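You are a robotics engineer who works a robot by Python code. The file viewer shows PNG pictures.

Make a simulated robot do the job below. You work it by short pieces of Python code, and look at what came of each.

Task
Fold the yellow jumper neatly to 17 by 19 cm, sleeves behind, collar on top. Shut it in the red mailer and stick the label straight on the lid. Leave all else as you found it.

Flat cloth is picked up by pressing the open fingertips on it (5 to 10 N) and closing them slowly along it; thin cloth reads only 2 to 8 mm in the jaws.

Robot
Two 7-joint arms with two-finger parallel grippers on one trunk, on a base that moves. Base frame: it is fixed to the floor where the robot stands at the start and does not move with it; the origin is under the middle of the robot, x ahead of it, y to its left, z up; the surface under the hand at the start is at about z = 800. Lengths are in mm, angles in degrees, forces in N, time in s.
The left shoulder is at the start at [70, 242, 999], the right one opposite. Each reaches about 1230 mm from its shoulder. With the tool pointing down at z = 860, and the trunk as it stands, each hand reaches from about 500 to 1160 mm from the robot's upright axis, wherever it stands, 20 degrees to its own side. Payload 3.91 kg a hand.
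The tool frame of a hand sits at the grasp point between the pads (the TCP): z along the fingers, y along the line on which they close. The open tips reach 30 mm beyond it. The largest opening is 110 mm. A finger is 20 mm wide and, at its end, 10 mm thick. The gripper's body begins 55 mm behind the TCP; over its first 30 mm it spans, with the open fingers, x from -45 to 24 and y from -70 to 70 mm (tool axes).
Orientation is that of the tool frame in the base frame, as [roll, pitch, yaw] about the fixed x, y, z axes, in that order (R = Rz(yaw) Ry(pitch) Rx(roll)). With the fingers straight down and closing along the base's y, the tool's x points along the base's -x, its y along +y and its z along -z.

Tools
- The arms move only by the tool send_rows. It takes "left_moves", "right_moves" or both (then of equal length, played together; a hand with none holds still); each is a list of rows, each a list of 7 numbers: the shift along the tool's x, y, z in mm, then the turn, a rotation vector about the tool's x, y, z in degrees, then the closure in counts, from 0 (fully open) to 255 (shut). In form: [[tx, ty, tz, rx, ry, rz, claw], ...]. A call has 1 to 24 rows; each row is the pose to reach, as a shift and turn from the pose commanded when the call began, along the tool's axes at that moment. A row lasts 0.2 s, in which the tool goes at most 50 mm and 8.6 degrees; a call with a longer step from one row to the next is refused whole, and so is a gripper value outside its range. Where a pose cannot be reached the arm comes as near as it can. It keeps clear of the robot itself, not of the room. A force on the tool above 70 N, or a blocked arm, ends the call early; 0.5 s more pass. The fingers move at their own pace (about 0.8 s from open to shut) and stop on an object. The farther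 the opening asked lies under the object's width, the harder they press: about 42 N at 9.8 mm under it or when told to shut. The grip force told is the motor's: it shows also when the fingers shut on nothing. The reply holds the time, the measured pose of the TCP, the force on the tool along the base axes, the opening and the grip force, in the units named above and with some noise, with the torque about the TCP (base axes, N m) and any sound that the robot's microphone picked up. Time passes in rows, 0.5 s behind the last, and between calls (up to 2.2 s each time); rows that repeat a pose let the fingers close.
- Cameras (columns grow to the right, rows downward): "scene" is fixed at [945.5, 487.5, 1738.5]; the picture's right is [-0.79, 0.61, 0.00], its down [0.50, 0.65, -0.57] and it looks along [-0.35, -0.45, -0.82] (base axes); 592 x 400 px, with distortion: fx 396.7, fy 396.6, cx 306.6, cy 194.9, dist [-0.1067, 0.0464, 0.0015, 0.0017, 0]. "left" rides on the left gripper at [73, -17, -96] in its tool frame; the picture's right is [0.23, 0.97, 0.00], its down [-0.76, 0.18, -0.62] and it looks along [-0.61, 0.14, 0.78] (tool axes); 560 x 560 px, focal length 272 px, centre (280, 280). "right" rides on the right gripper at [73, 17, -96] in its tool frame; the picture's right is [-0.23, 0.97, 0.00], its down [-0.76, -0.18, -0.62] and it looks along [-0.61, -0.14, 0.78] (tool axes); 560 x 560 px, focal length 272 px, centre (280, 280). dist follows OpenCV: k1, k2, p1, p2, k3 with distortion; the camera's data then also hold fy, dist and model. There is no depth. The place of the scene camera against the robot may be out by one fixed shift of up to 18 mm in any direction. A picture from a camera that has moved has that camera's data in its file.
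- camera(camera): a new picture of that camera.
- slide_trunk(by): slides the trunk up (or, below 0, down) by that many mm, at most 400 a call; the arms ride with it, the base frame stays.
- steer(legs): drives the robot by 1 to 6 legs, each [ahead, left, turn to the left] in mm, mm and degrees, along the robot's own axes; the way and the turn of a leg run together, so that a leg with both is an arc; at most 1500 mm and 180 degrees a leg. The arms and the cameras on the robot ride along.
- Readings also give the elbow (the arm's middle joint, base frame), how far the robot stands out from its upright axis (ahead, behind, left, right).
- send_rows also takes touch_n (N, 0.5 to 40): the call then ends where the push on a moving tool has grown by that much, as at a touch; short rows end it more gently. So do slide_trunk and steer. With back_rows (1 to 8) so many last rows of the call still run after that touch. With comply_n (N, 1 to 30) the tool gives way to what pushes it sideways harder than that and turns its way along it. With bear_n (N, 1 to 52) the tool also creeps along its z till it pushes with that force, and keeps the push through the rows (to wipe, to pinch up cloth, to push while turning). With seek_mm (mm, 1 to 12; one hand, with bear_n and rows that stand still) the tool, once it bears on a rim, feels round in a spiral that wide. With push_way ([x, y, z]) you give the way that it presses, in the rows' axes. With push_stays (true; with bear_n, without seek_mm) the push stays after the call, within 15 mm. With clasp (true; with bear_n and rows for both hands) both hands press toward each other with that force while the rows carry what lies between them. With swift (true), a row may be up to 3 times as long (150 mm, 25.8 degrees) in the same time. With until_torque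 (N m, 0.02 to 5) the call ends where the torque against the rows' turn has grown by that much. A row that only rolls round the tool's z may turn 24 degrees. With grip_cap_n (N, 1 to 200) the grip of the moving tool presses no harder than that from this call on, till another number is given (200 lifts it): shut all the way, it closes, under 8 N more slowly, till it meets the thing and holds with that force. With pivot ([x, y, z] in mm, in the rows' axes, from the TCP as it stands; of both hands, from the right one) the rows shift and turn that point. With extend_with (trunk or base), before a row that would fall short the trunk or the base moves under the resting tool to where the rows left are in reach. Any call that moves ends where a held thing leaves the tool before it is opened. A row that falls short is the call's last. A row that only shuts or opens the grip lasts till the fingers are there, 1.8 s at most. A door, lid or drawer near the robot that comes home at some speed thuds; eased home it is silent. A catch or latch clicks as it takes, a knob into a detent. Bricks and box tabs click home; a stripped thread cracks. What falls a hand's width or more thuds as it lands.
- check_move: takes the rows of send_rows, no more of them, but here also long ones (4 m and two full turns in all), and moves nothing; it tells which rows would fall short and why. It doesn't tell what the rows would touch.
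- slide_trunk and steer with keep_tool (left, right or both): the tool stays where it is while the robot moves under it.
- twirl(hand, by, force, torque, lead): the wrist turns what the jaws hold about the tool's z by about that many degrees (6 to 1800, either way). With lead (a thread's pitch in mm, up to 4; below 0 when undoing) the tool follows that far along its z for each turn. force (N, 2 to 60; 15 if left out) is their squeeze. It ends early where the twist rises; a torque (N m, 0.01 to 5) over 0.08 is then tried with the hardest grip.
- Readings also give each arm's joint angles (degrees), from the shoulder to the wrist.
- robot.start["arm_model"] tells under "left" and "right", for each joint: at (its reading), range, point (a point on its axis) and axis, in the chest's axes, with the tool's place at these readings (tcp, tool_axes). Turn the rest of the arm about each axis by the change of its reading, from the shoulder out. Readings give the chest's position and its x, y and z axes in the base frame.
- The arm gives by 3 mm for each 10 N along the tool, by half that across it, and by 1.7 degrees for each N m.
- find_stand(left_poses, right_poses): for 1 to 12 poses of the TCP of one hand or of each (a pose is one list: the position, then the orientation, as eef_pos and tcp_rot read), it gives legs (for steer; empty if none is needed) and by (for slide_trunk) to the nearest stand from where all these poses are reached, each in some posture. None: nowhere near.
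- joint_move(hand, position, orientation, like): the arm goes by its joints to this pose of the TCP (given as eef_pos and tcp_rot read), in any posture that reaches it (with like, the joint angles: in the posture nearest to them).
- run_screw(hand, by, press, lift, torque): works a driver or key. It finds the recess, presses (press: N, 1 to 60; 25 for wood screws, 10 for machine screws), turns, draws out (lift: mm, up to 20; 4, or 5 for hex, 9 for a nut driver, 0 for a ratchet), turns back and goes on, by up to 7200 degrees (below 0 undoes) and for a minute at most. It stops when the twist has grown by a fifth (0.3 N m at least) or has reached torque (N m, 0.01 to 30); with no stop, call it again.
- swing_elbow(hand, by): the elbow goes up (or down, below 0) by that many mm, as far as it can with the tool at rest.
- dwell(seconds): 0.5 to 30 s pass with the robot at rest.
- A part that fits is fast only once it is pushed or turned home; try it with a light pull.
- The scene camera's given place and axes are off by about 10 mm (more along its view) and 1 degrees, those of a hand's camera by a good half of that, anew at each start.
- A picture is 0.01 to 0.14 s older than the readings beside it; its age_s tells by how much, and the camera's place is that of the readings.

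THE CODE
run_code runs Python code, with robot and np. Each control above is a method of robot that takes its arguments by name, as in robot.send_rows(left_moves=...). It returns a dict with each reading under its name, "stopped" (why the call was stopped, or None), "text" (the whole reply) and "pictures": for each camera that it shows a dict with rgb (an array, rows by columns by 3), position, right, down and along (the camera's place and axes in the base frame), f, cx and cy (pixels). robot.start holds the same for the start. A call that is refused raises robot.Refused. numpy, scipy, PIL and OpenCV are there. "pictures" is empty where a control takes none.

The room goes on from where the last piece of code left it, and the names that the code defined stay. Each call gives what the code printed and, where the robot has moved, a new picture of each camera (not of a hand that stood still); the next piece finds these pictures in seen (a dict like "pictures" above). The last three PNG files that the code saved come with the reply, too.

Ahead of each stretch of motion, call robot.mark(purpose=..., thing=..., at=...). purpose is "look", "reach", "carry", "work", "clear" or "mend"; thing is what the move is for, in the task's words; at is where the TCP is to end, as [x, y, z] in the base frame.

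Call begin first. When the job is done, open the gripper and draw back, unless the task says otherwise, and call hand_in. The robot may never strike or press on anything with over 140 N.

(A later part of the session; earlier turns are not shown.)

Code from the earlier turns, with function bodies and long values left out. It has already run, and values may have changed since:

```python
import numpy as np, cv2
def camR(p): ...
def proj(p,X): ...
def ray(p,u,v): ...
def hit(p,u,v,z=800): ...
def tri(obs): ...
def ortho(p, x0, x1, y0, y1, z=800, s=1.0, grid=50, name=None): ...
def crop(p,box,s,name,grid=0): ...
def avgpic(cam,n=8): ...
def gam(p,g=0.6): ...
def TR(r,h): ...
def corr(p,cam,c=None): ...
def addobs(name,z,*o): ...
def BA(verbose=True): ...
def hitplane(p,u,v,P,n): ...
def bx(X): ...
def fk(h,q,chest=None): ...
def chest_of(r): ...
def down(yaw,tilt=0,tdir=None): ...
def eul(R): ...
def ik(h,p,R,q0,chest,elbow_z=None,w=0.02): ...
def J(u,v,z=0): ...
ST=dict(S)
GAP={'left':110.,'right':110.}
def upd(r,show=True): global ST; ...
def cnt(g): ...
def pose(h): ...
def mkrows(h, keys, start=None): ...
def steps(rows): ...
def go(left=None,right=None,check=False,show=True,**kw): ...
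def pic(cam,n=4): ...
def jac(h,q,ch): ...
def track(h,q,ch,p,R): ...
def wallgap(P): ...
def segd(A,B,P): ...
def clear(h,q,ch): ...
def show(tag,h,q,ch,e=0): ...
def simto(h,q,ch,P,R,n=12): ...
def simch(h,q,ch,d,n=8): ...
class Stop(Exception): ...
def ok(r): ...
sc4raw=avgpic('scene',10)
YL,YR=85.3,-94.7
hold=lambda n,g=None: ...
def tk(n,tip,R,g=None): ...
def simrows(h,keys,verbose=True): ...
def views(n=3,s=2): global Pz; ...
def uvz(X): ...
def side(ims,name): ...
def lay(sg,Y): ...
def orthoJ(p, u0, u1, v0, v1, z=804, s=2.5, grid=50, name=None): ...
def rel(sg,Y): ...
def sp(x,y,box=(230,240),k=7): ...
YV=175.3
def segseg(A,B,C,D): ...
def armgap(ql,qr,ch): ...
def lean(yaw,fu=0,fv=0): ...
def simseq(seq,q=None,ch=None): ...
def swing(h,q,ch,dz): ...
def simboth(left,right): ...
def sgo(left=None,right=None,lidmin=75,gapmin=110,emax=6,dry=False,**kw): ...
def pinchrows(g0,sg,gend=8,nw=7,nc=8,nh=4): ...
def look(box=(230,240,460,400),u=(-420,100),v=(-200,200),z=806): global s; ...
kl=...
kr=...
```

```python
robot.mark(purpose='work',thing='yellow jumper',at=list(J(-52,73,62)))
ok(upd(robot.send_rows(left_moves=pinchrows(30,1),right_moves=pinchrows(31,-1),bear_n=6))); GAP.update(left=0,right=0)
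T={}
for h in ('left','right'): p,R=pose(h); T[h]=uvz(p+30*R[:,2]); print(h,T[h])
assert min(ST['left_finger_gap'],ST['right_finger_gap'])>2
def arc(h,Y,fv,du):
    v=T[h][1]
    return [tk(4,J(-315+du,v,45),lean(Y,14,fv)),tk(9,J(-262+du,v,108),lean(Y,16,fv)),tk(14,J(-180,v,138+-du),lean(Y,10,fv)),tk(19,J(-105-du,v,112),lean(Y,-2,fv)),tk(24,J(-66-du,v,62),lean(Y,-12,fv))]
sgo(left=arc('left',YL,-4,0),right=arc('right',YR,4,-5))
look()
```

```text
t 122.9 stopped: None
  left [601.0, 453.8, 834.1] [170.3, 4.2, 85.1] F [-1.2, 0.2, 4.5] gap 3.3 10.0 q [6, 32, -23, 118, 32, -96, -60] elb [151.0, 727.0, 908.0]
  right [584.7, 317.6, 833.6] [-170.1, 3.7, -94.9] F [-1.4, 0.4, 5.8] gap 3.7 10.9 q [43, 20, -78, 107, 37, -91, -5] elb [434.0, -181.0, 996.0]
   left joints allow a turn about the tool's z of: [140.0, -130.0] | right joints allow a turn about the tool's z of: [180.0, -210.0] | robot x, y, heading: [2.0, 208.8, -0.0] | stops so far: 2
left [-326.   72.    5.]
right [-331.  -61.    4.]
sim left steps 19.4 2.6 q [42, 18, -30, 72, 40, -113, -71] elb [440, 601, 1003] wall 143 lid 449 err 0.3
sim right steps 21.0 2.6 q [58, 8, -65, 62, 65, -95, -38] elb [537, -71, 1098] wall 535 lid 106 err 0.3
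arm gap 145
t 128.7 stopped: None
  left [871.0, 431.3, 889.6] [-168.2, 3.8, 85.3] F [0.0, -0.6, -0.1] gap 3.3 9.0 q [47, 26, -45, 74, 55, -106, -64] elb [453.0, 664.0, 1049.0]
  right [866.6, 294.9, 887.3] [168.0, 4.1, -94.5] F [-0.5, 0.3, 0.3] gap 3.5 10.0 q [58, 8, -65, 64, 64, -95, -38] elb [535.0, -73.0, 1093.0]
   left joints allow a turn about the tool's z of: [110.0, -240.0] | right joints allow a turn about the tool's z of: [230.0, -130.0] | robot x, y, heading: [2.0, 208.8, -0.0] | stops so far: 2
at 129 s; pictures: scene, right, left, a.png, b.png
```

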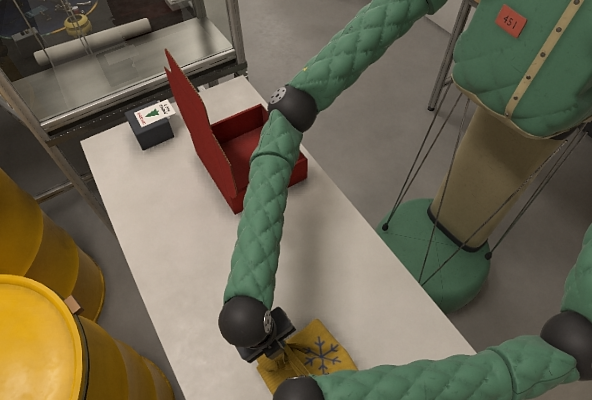

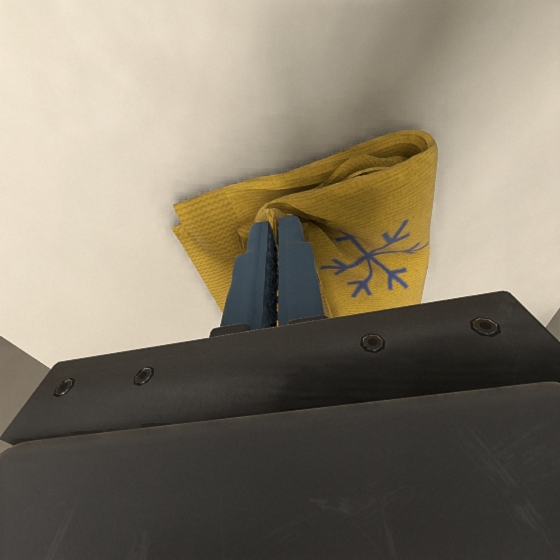

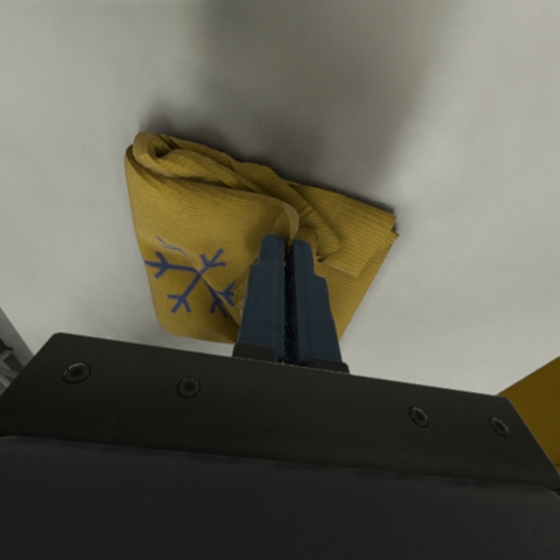

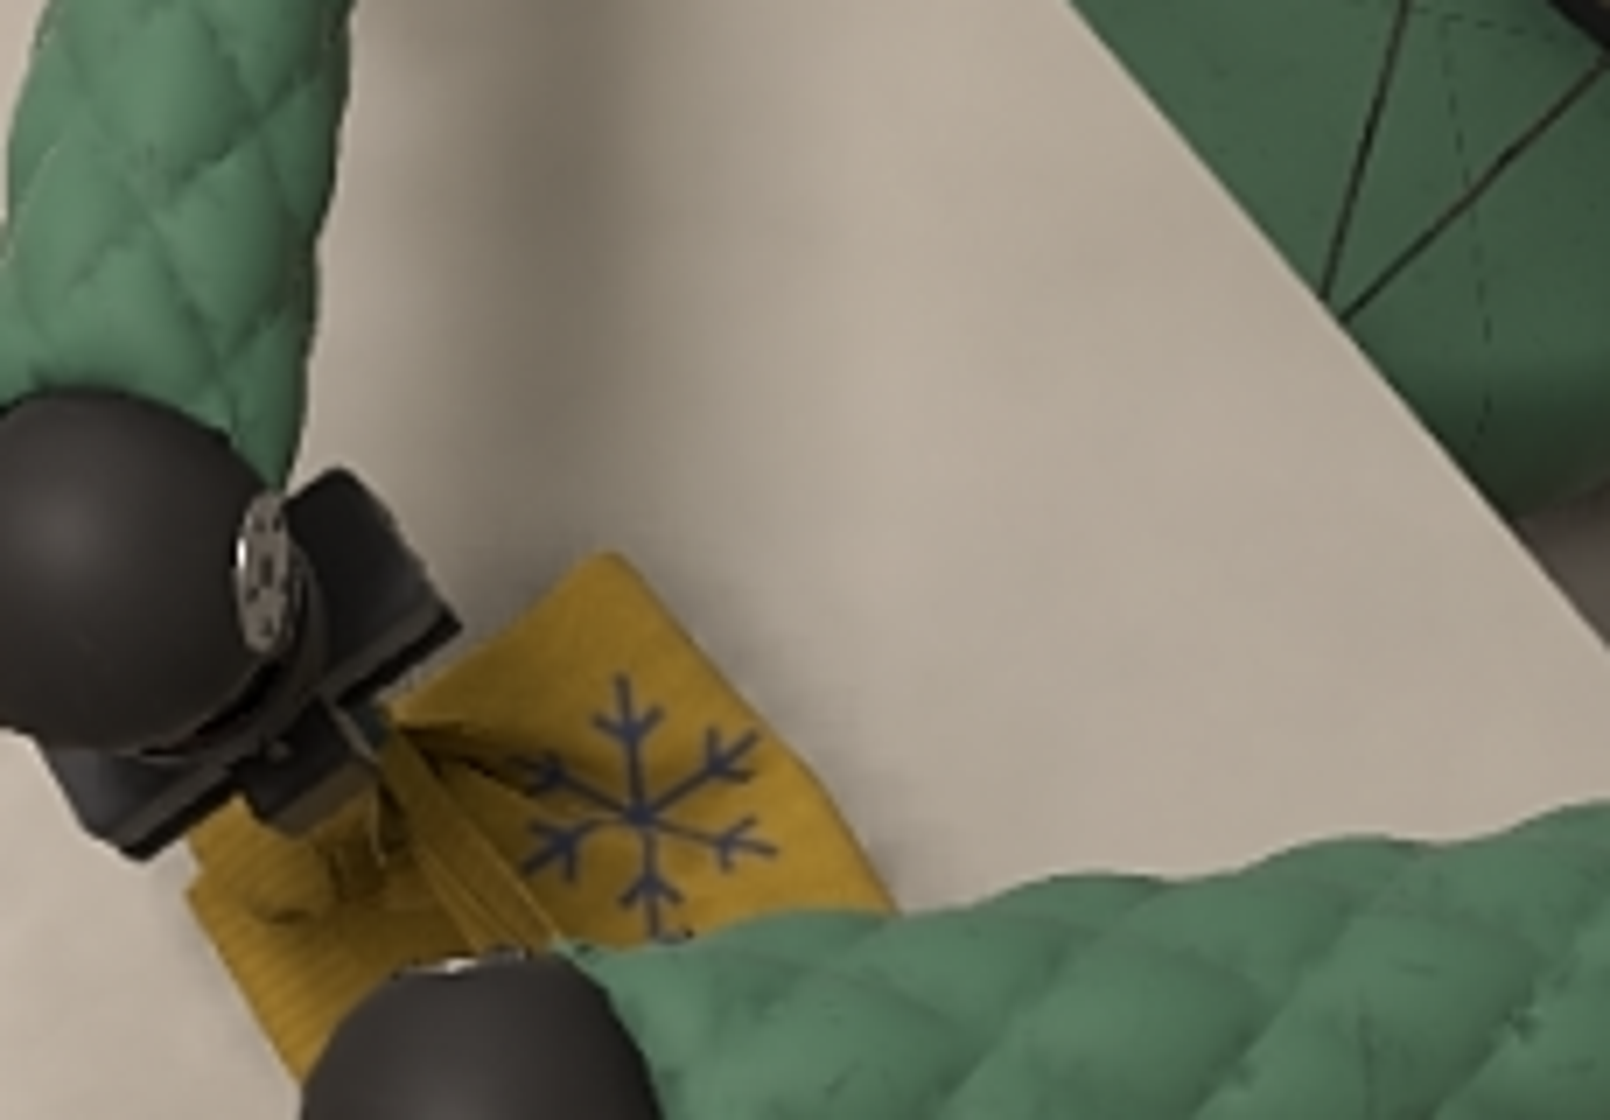

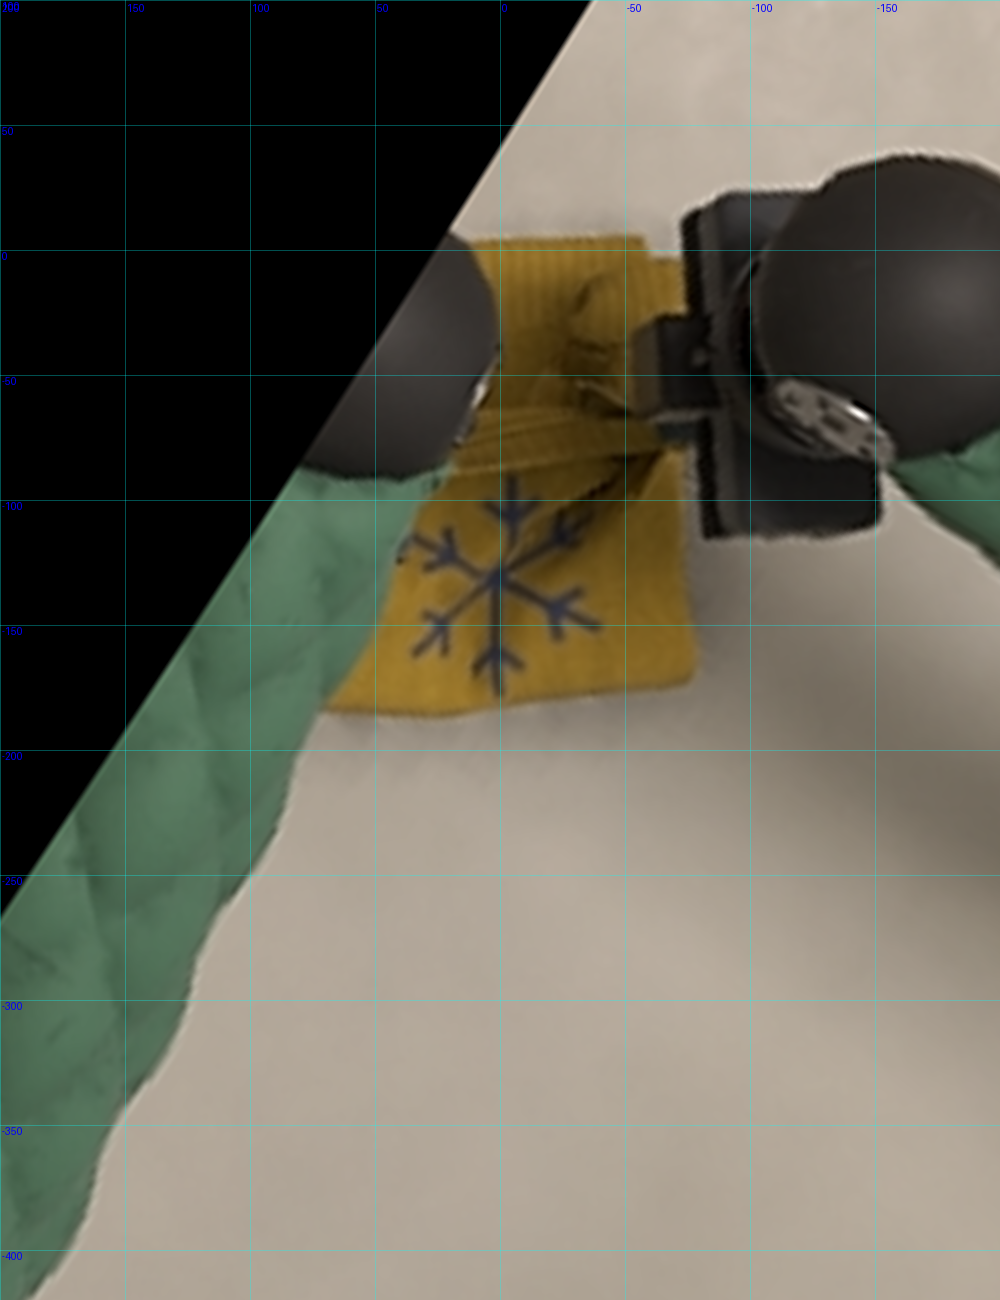

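```python
side([crop(gam(Pz['left'],.7),(110,110,410,360),3.3,None,grid=20),crop(Pz['right'],(160,110,460,340),3.3,None,grid=20)],'a.png')
side([orthoJ(gam(Pz['left'],.75),-220,30,-110,130,z=815,s=3.5,grid=25),orthoJ(Pz['right'],-220,30,-110,130,z=815,s=3.5,grid=25)],'c.png')
```

```text
at 129 s; pictures: a.png, c.png
```

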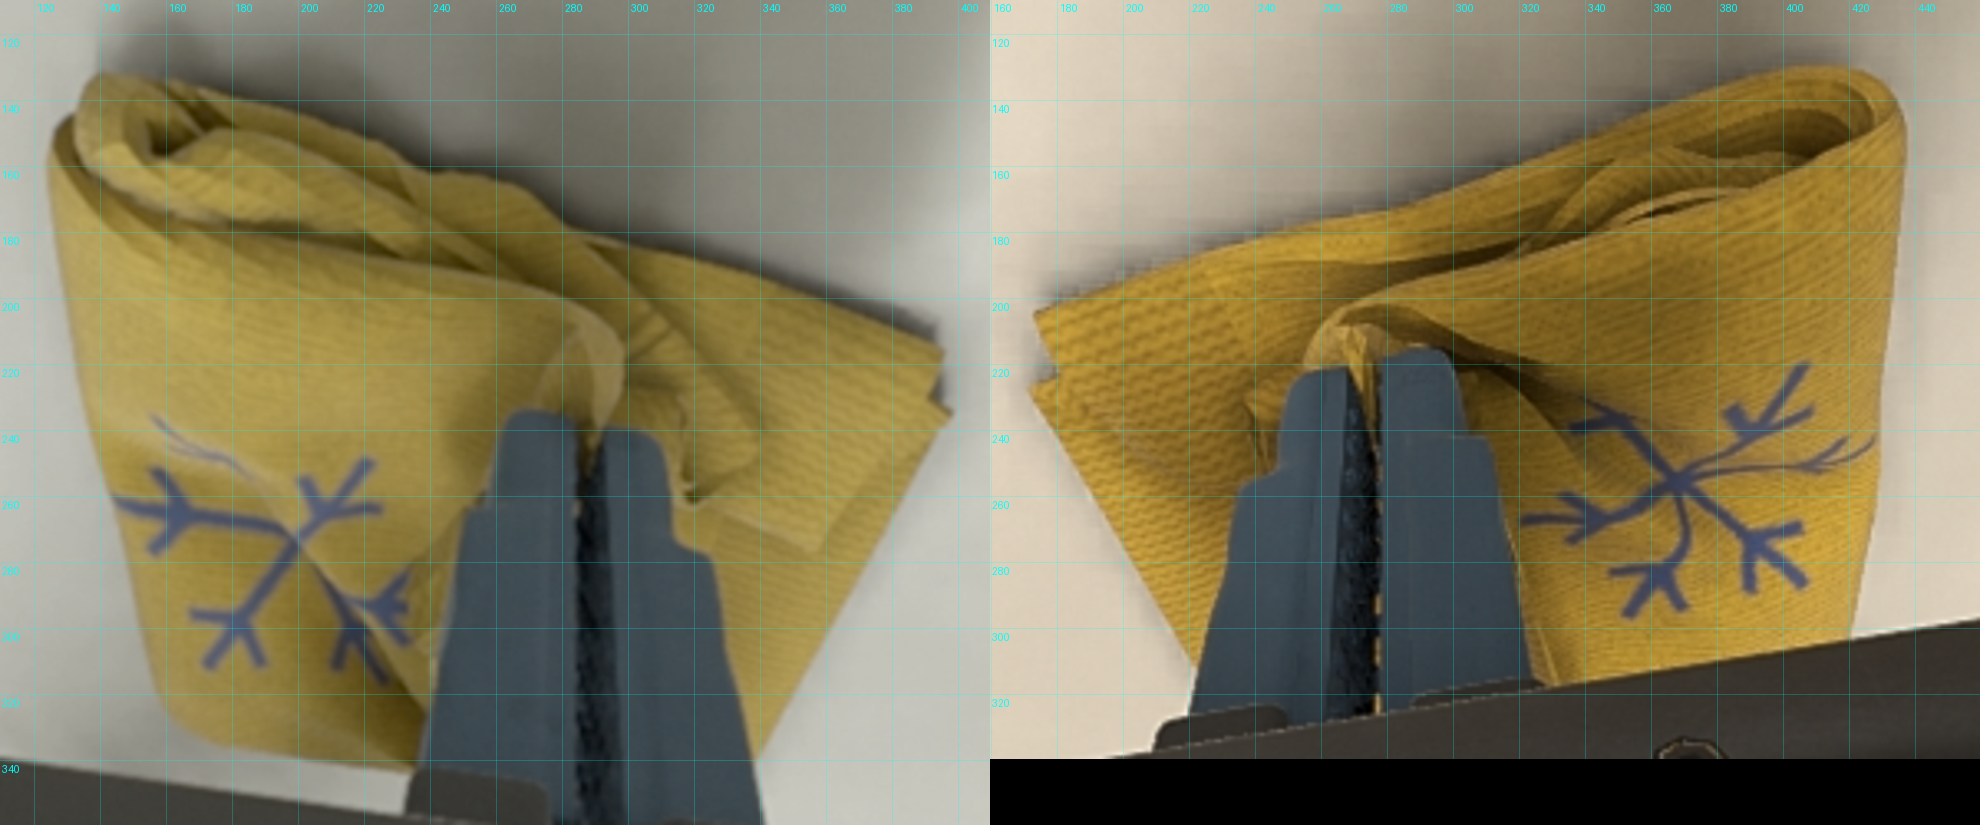

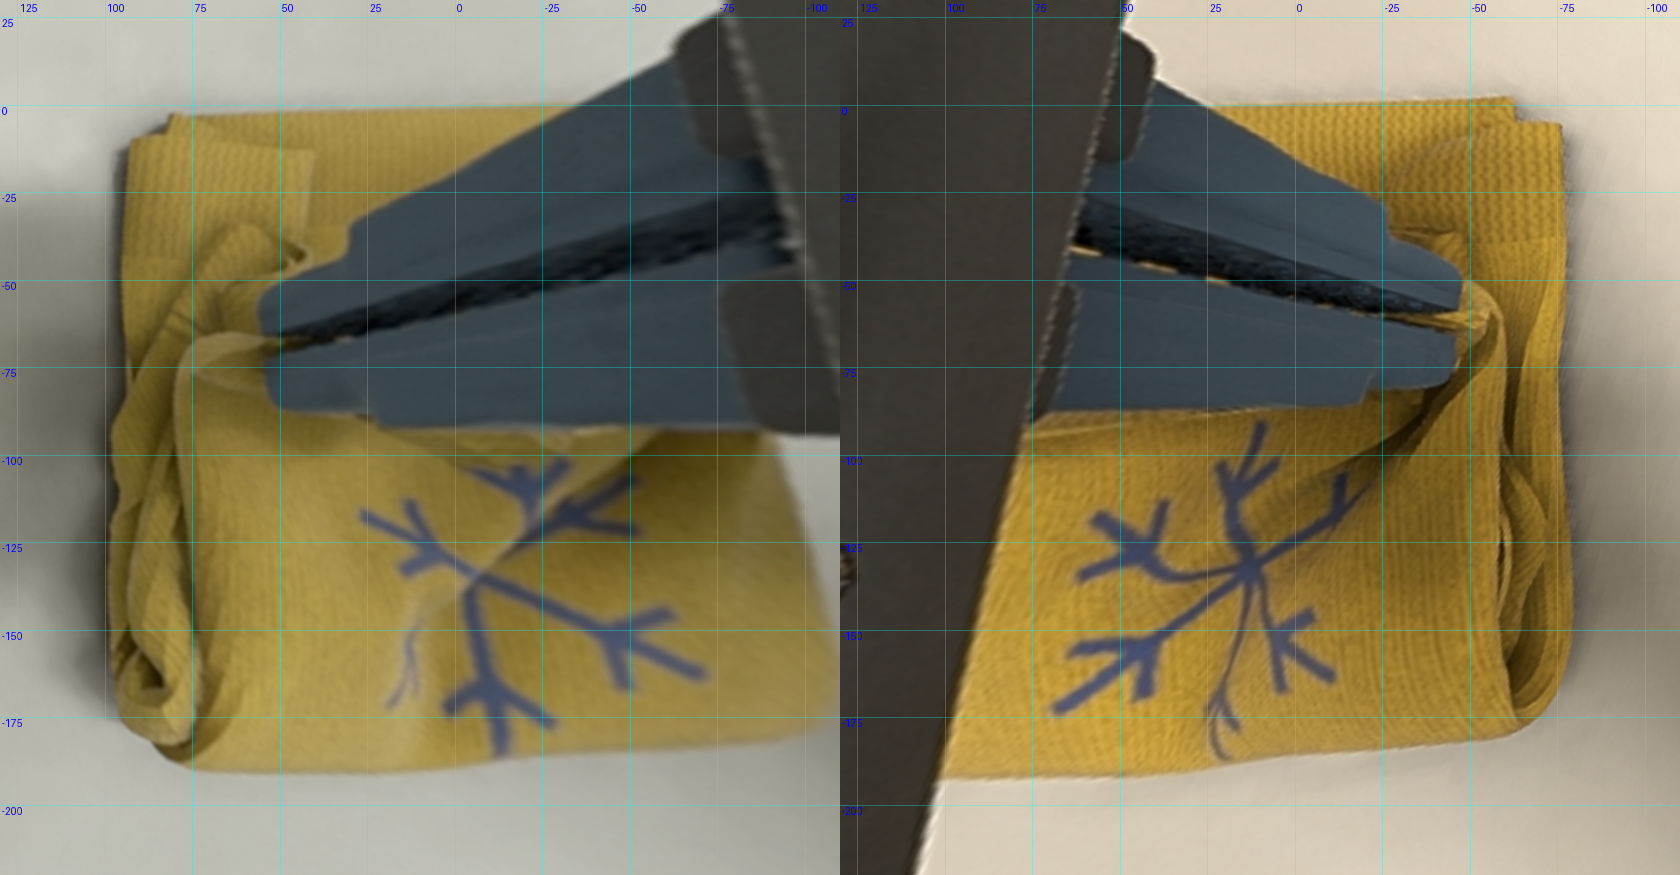

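```python
kl=[tk(6,J(-68,73,29),lean(YL,-16,-4))]
kr=[tk(6,J(-75,-62,29),lean(YR,-16,4))]
sgo(left=kl,right=kr)
views(); s=pic('scene',8)
side([orthoJ(gam(Pz['left'],.75),-220,30,-110,130,z=820,s=3,grid=25),orthoJ(Pz['right'],-220,30,-110,130,z=820,s=3,grid=25),orthoJ(s,-220,30,-110,130,z=820,s=3,grid=25)],'c.png')
```

```text
sim left steps 5.3 0.7 q [47, 24, -46, 69, 56, -106, -66] elb [465, 649, 1045] wall 186 lid 456 err 0.1
sim right steps 5.4 0.7 q [56, 7, -65, 61, 66, -96, -39] elb [534, -66, 1079] wall 535 lid 104 err 0.0
arm gap 143
t 130.5 stopped: None
  left [871.7, 432.2, 857.9] [-163.9, 4.2, 85.1] F [-0.3, -1.0, 0.7] gap 3.3 8.9 q [47, 24, -46, 68, 56, -106, -66] elb [459.0, 648.0, 1046.0]
  right [853.3, 294.0, 858.2] [163.9, 3.8, -94.8] F [0.0, 0.1, 1.0] gap 3.5 9.5 q [56, 7, -64, 61, 66, -96, -39] elb [528.0, -65.0, 1080.0]
   left joints allow a turn about the tool's z of: [110.0, -250.0] | right joints allow a turn about the tool's z of: [230.0, -130.0] | robot x, y, heading: [2.0, 208.8, -0.0] | stops so far: 2
at 131 s; pictures: scene, right, left
```

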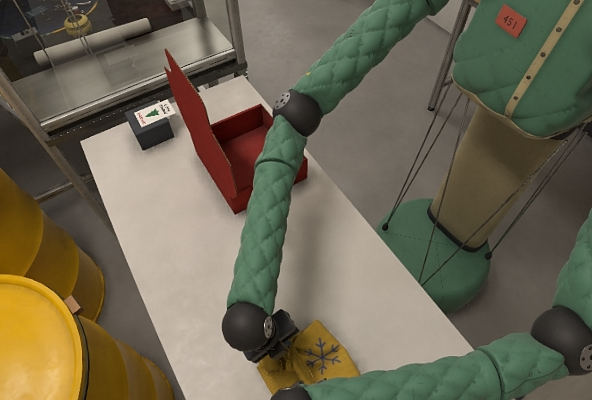

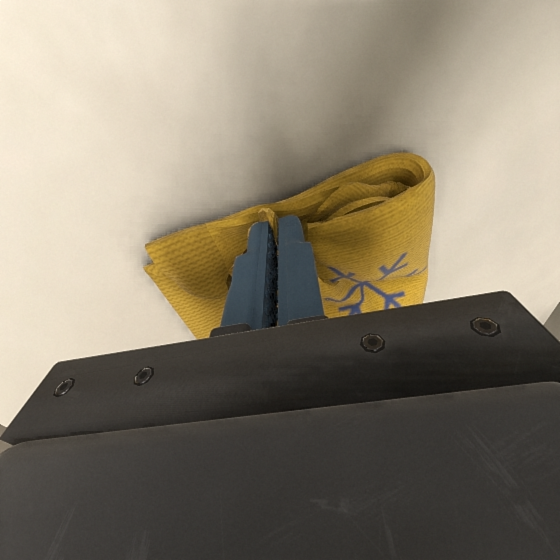

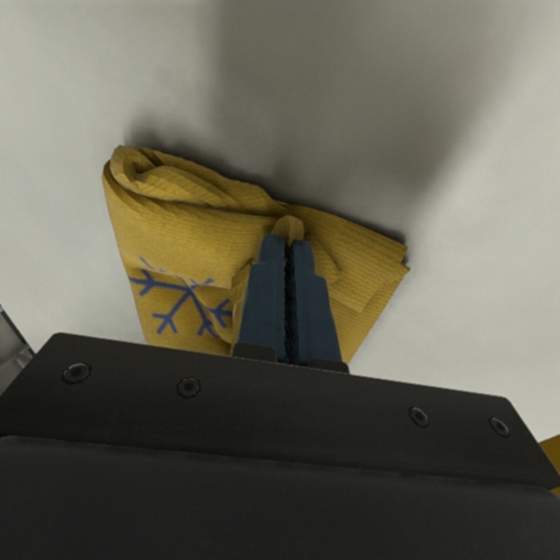

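```python
side([orthoJ(gam(Pz['left'],.75),-220,30,-110,130,z=820,s=2.7,grid=25),orthoJ(Pz['right'],-220,30,-110,130,z=820,s=2.7,grid=25),orthoJ(s,-220,30,-110,130,z=820,s=2.7,grid=25)],'d.png')
```

```text
at 131 s; pictures: d.png
```

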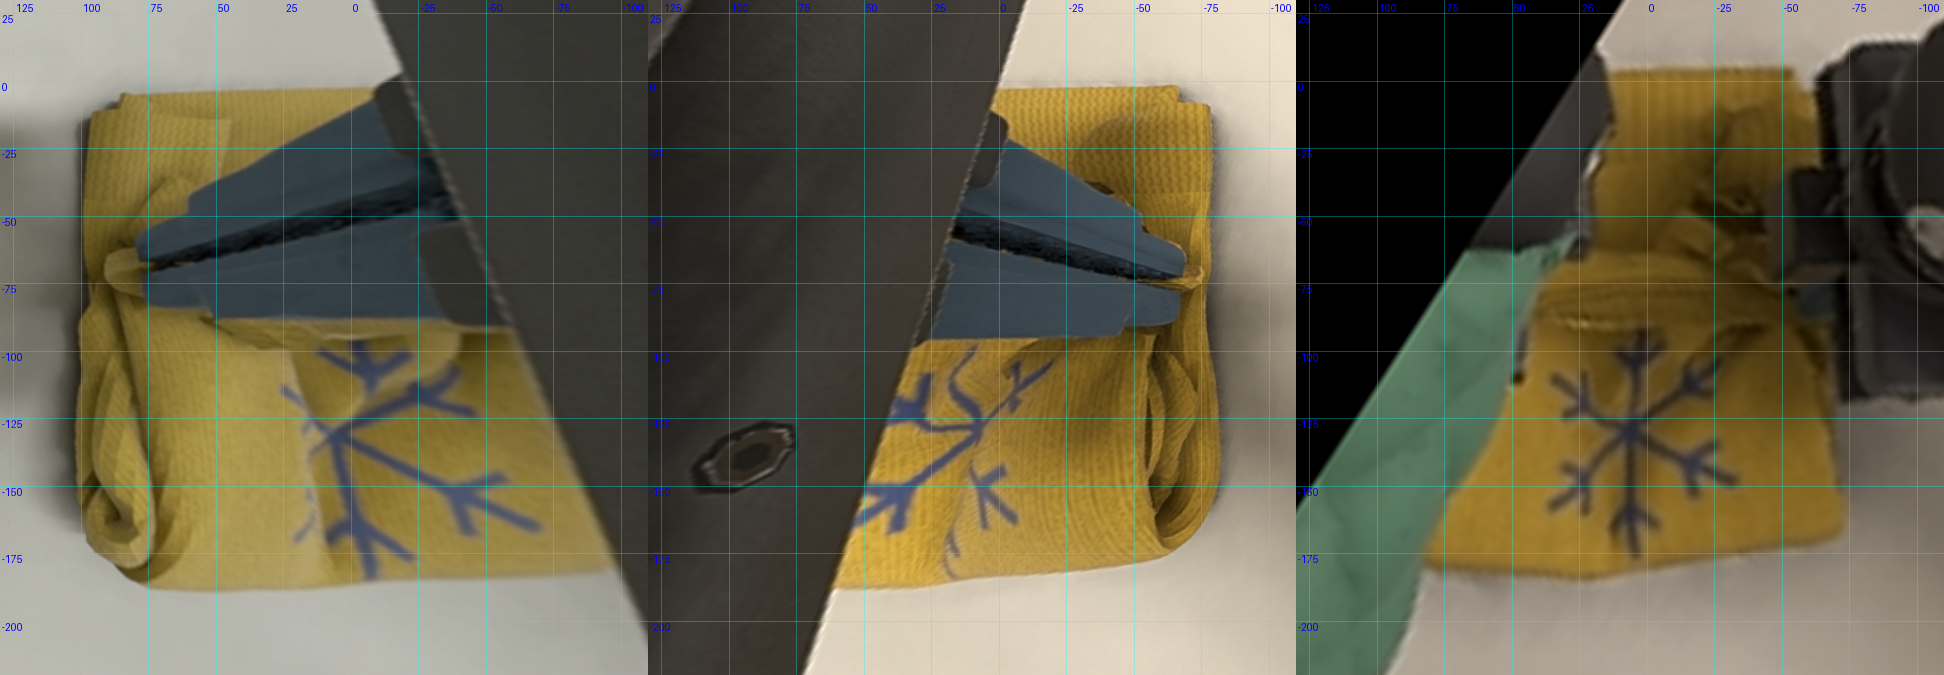

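```python
robot.mark(purpose='work',thing='yellow jumper',at=list(J(0,73,90)))
kl=[tk(3,J(-61,73,31),lean(YL,-17,-4),0),tk(5,J(-56,73,31),lean(YL,-17,-4),16),tk(13,J(-8,71,29),lean(YL,-12,-4),20),tk(19,J(5,76,85),lean(YL,0,-4),30)]
kr=[tk(3,J(-59,-62,31),lean(YR,-17,4),0),tk(5,J(-54,-62,31),lean(YR,-17,4),16),tk(13,J(-8,-60,29),lean(YR,-12,4),20),tk(19,J(5,-66,85),lean(YR,0,4),30)]
sgo(left=kl,right=kr)
views(); s=pic('scene',8)
side([orthoJ(gam(Pz['left'],.75),-220,30,-110,130,z=820,s=2.7,grid=25),orthoJ(Pz['right'],-220,30,-110,130,z=820,s=2.7,grid=25),orthoJ(s,-220,30,-110,130,z=820,s=2.7,grid=25)],'e.png')
```

```text
sim left steps 13.7 2.6 q [50, 24, -45, 70, 51, -96, -66] elb [480, 654, 1068] wall 193 lid 458 err 0.3
sim right steps 13.7 2.6 q [61, 9, -66, 62, 58, -88, -38] elb [555, -76, 1118] wall 534 lid 93 err 0.3
arm gap 142
t 135.3 stopped: None
  left [936.3, 429.1, 915.0] [179.9, 3.7, 85.6] F [0.0, 0.1, 0.0] gap 31.2 0.0 q [50, 24, -45, 71, 50, -96, -66] elb [474.0, 653.0, 1068.0]
  right [924.6, 284.3, 914.3] [179.9, 4.0, -94.5] F [-0.2, 0.0, 0.2] gap 30.6 0.0 q [61, 9, -66, 62, 58, -88, -38] elb [550.0, -78.0, 1121.0]
   left joints allow a turn about the tool's z of: [110.0, -280.0] | right joints allow a turn about the tool's z of: [230.0, -130.0] | robot x, y, heading: [2.0, 208.8, -0.0] | stops so far: 2
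at 135 s; pictures: scene, right, left, e.png
```

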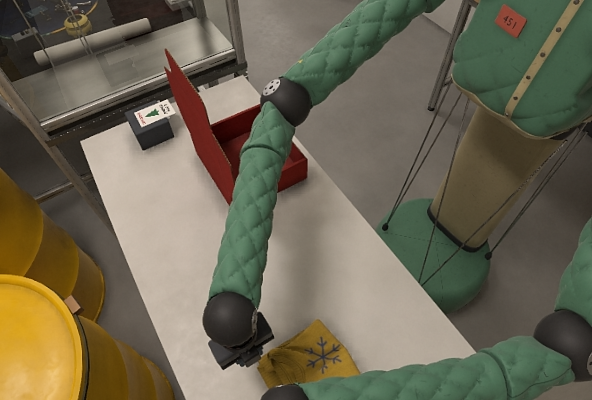

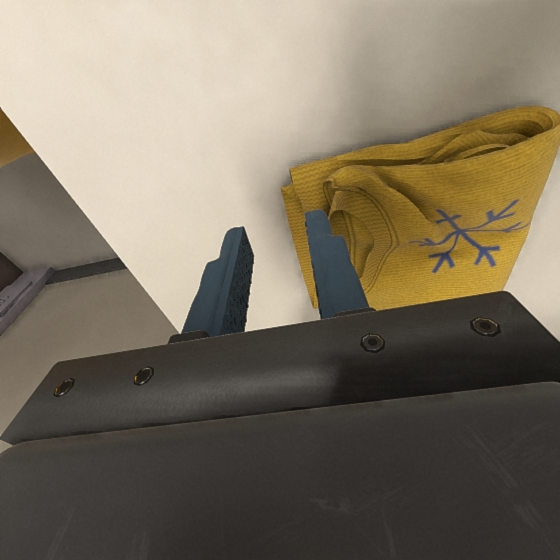

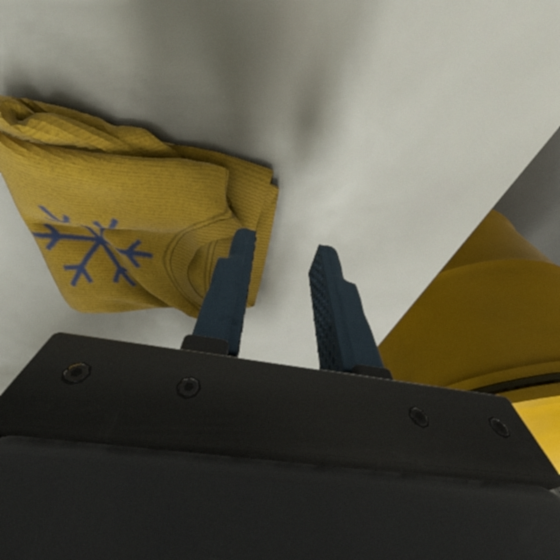

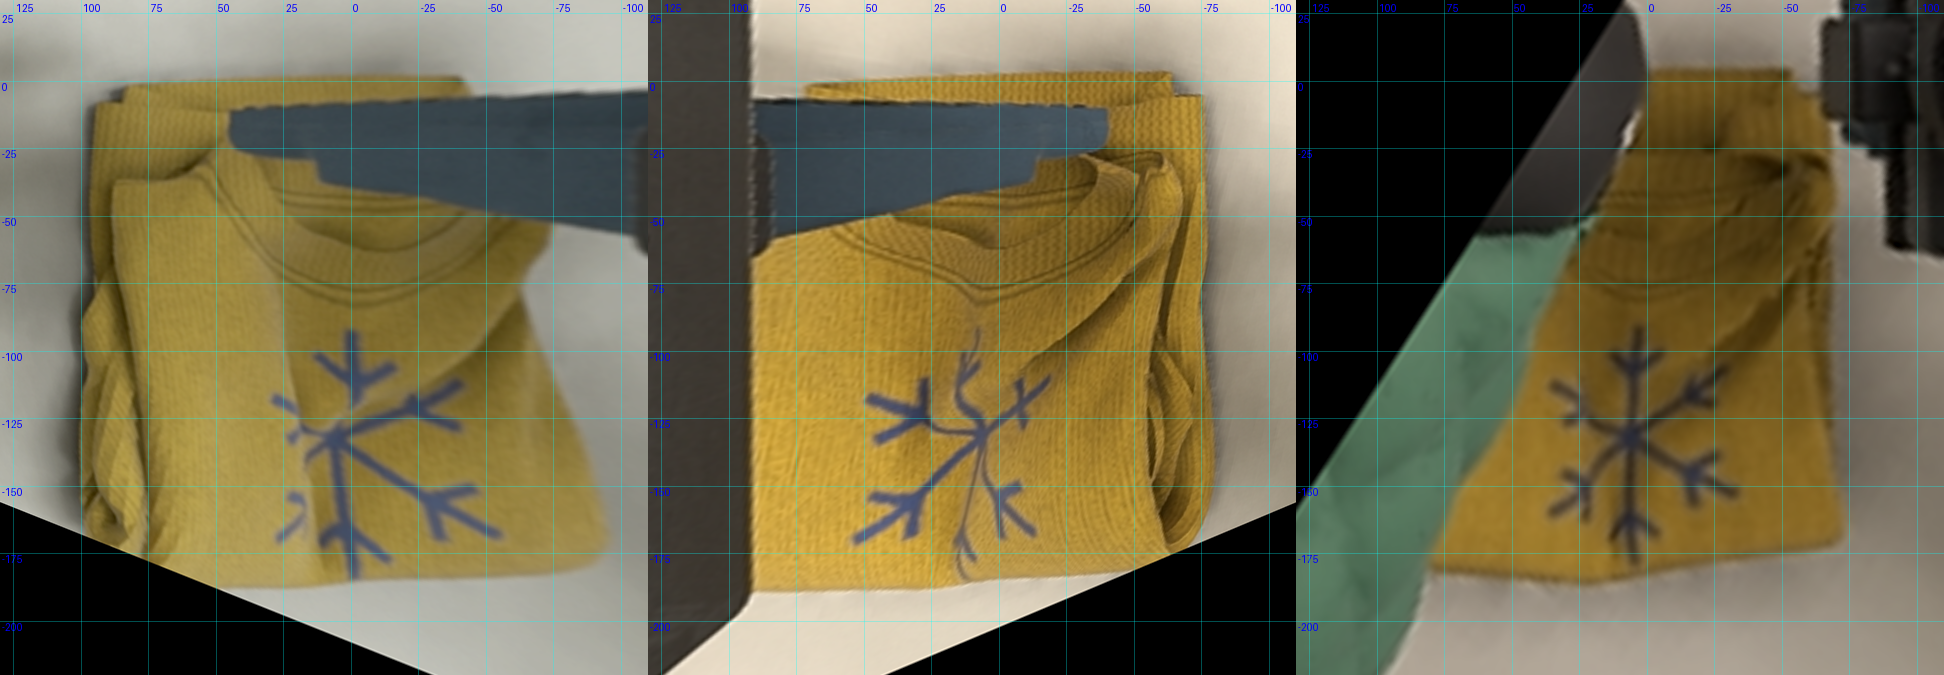

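```python
Lp,Rp=Pz['left'],Pz['right']
crop(gam(Lp,.7),(0,80,300,340),5,'a.png',grid=20); crop(Rp,(260,90,560,330),5,'b.png',grid=20); crop(gam(s,.8),(245,305,375,400),10,'c.png',grid=10)
```

```text
at 135 s; pictures: a.png, b.png, c.png
```

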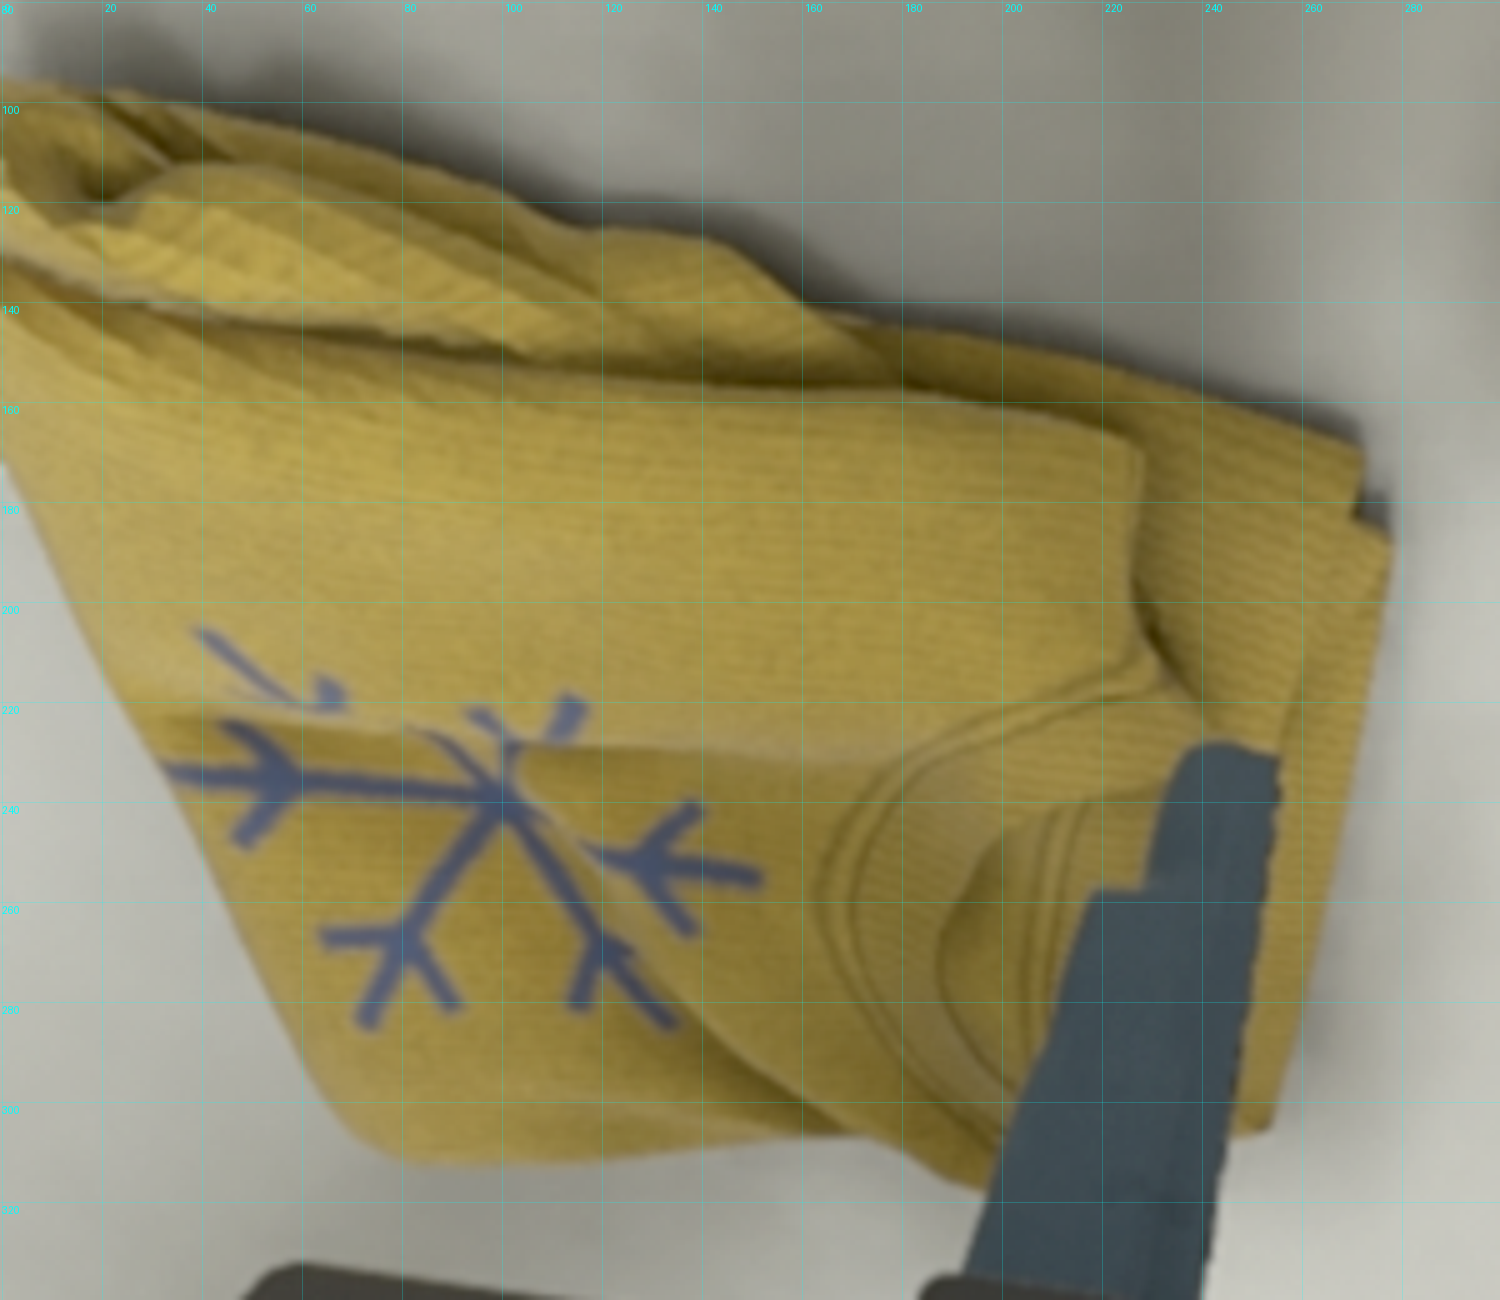

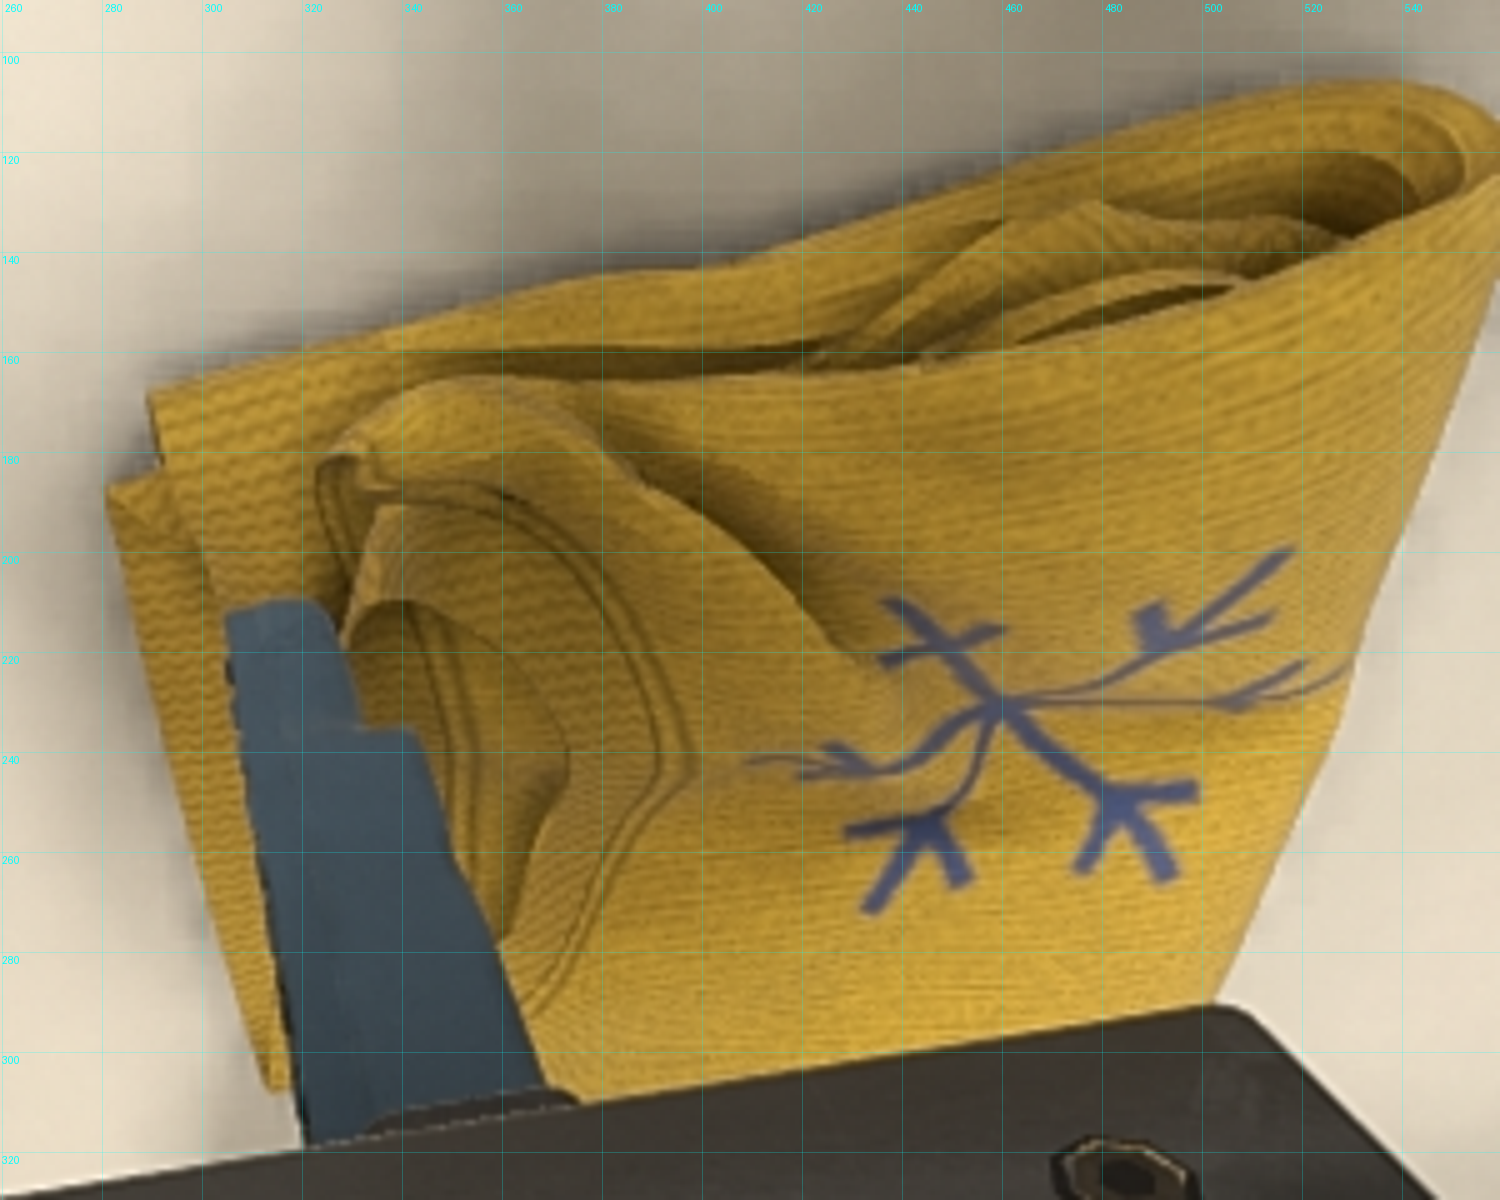

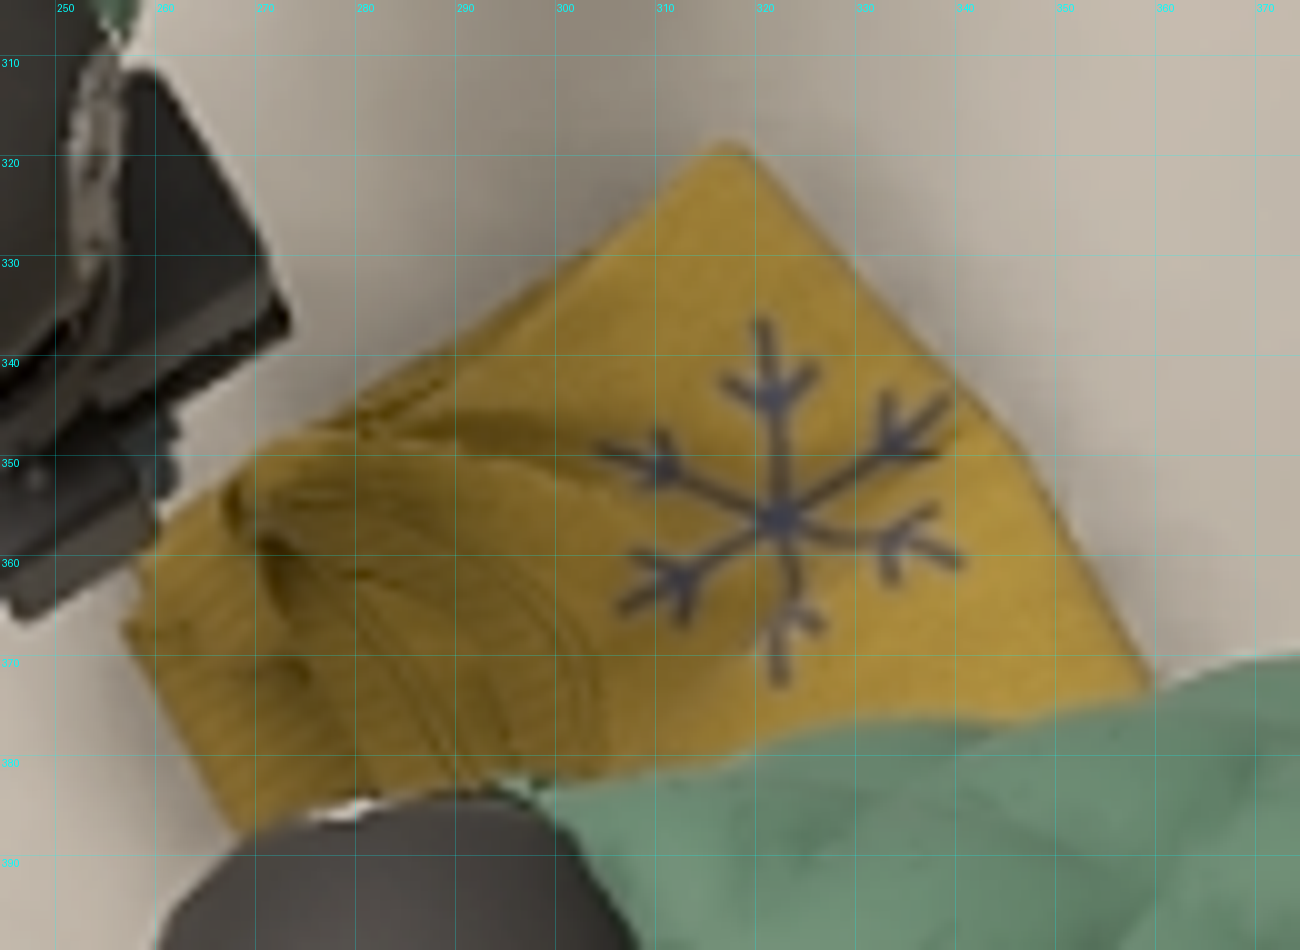

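```python
for n,o in dict(c=[(Lp,100.5,240),(Rp,459.5,230.5),(s,322.3,356)],rl=[(Lp,73,285),(Rp,517.5,199.5),(s,320.5,336.3)],ll=[(Lp,38.5,205),(Rp,493.5,265.5),(s,340.7,361)],b=[(Lp,32,234),(Rp,530,221),(s,339.3,344)],t=[(Lp,152,255),(Rp,408.5,242),(s,306.3,365.5)]).items():
    X_,e=tri(o); print(n,uvz(X_),e)
sc=corr(sc4raw,'scene')
for n,uv,z in [('tblNR',(242.5,74.5),800),('tblFR',(80.5,141),800),('post',(432,109),0),('FRtop',(260.5,103.5),888),('FLtop',(306.7,158.5),888),('BLb',(235,214),800),('BRb',(196.5,153),800),('FLb',(306.5,177),800),('blockFL',(173.5,136.5),800),('blockBL',(142.7,150),800)]:
    X_=hit(sc,*uv,z); print(n,np.round(X_,1),bx(X_))
crop(gam(pic('scene',4),.7),(0,0,300,200),5,'a.png')
```

```text
c [-132.    5.   20.] [array([0.4, 0.4]), array([ 0.9, -0.4]), array([0.1, 0.3])]
rl [-149.  -29.   42.] [array([0.1, 0.3]), array([ 0. , -0.3]), array([0.1, 0.1])]
ll [-158.   38.   35.] [array([0.8, 0.5]), array([ 0.2, -0. ]), array([0.2, 0.1])]
b [-179.    4.   27.] [array([ 0.5, -0. ]), array([-0.6,  0.5]), array([ 0.1, -0.3])]
t [-90.   4.  24.] [array([0.4, 0.3]), array([ 1. , -0.4]), array([-0. ,  0.3])]
tblNR [ 411.2 -577.   800. ] [-294.  -391.8    0. ]
tblFR [1010.1 -629.1  800. ] [ 307.2 -394.7   -0. ]
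post [-819.2 -477.3    0. ] [-1528.3  -393.3  -800. ]
FRtop [ 490.4 -322.8  888. ] [-235.8 -132.    88. ]
FLtop [510.4 -59.5 888. ] [-237.4  132.1   88. ]
BLb [747.2 -79.2 800. ] [  0.2 131.8   0. ]
BRb [ 726.7 -343.5  800. ] [   1.4 -133.3    0. ]
FLb [509.7 -60.4 800. ] [-238.   131.1    0. ]
blockFL [ 753.4 -452.4  800. ] [  36.9 -239.6    0. ]
blockBL [ 858.7 -461.5  800. ] [ 142.6 -240.1    0. ]
at 135 s; pictures: a.png
```

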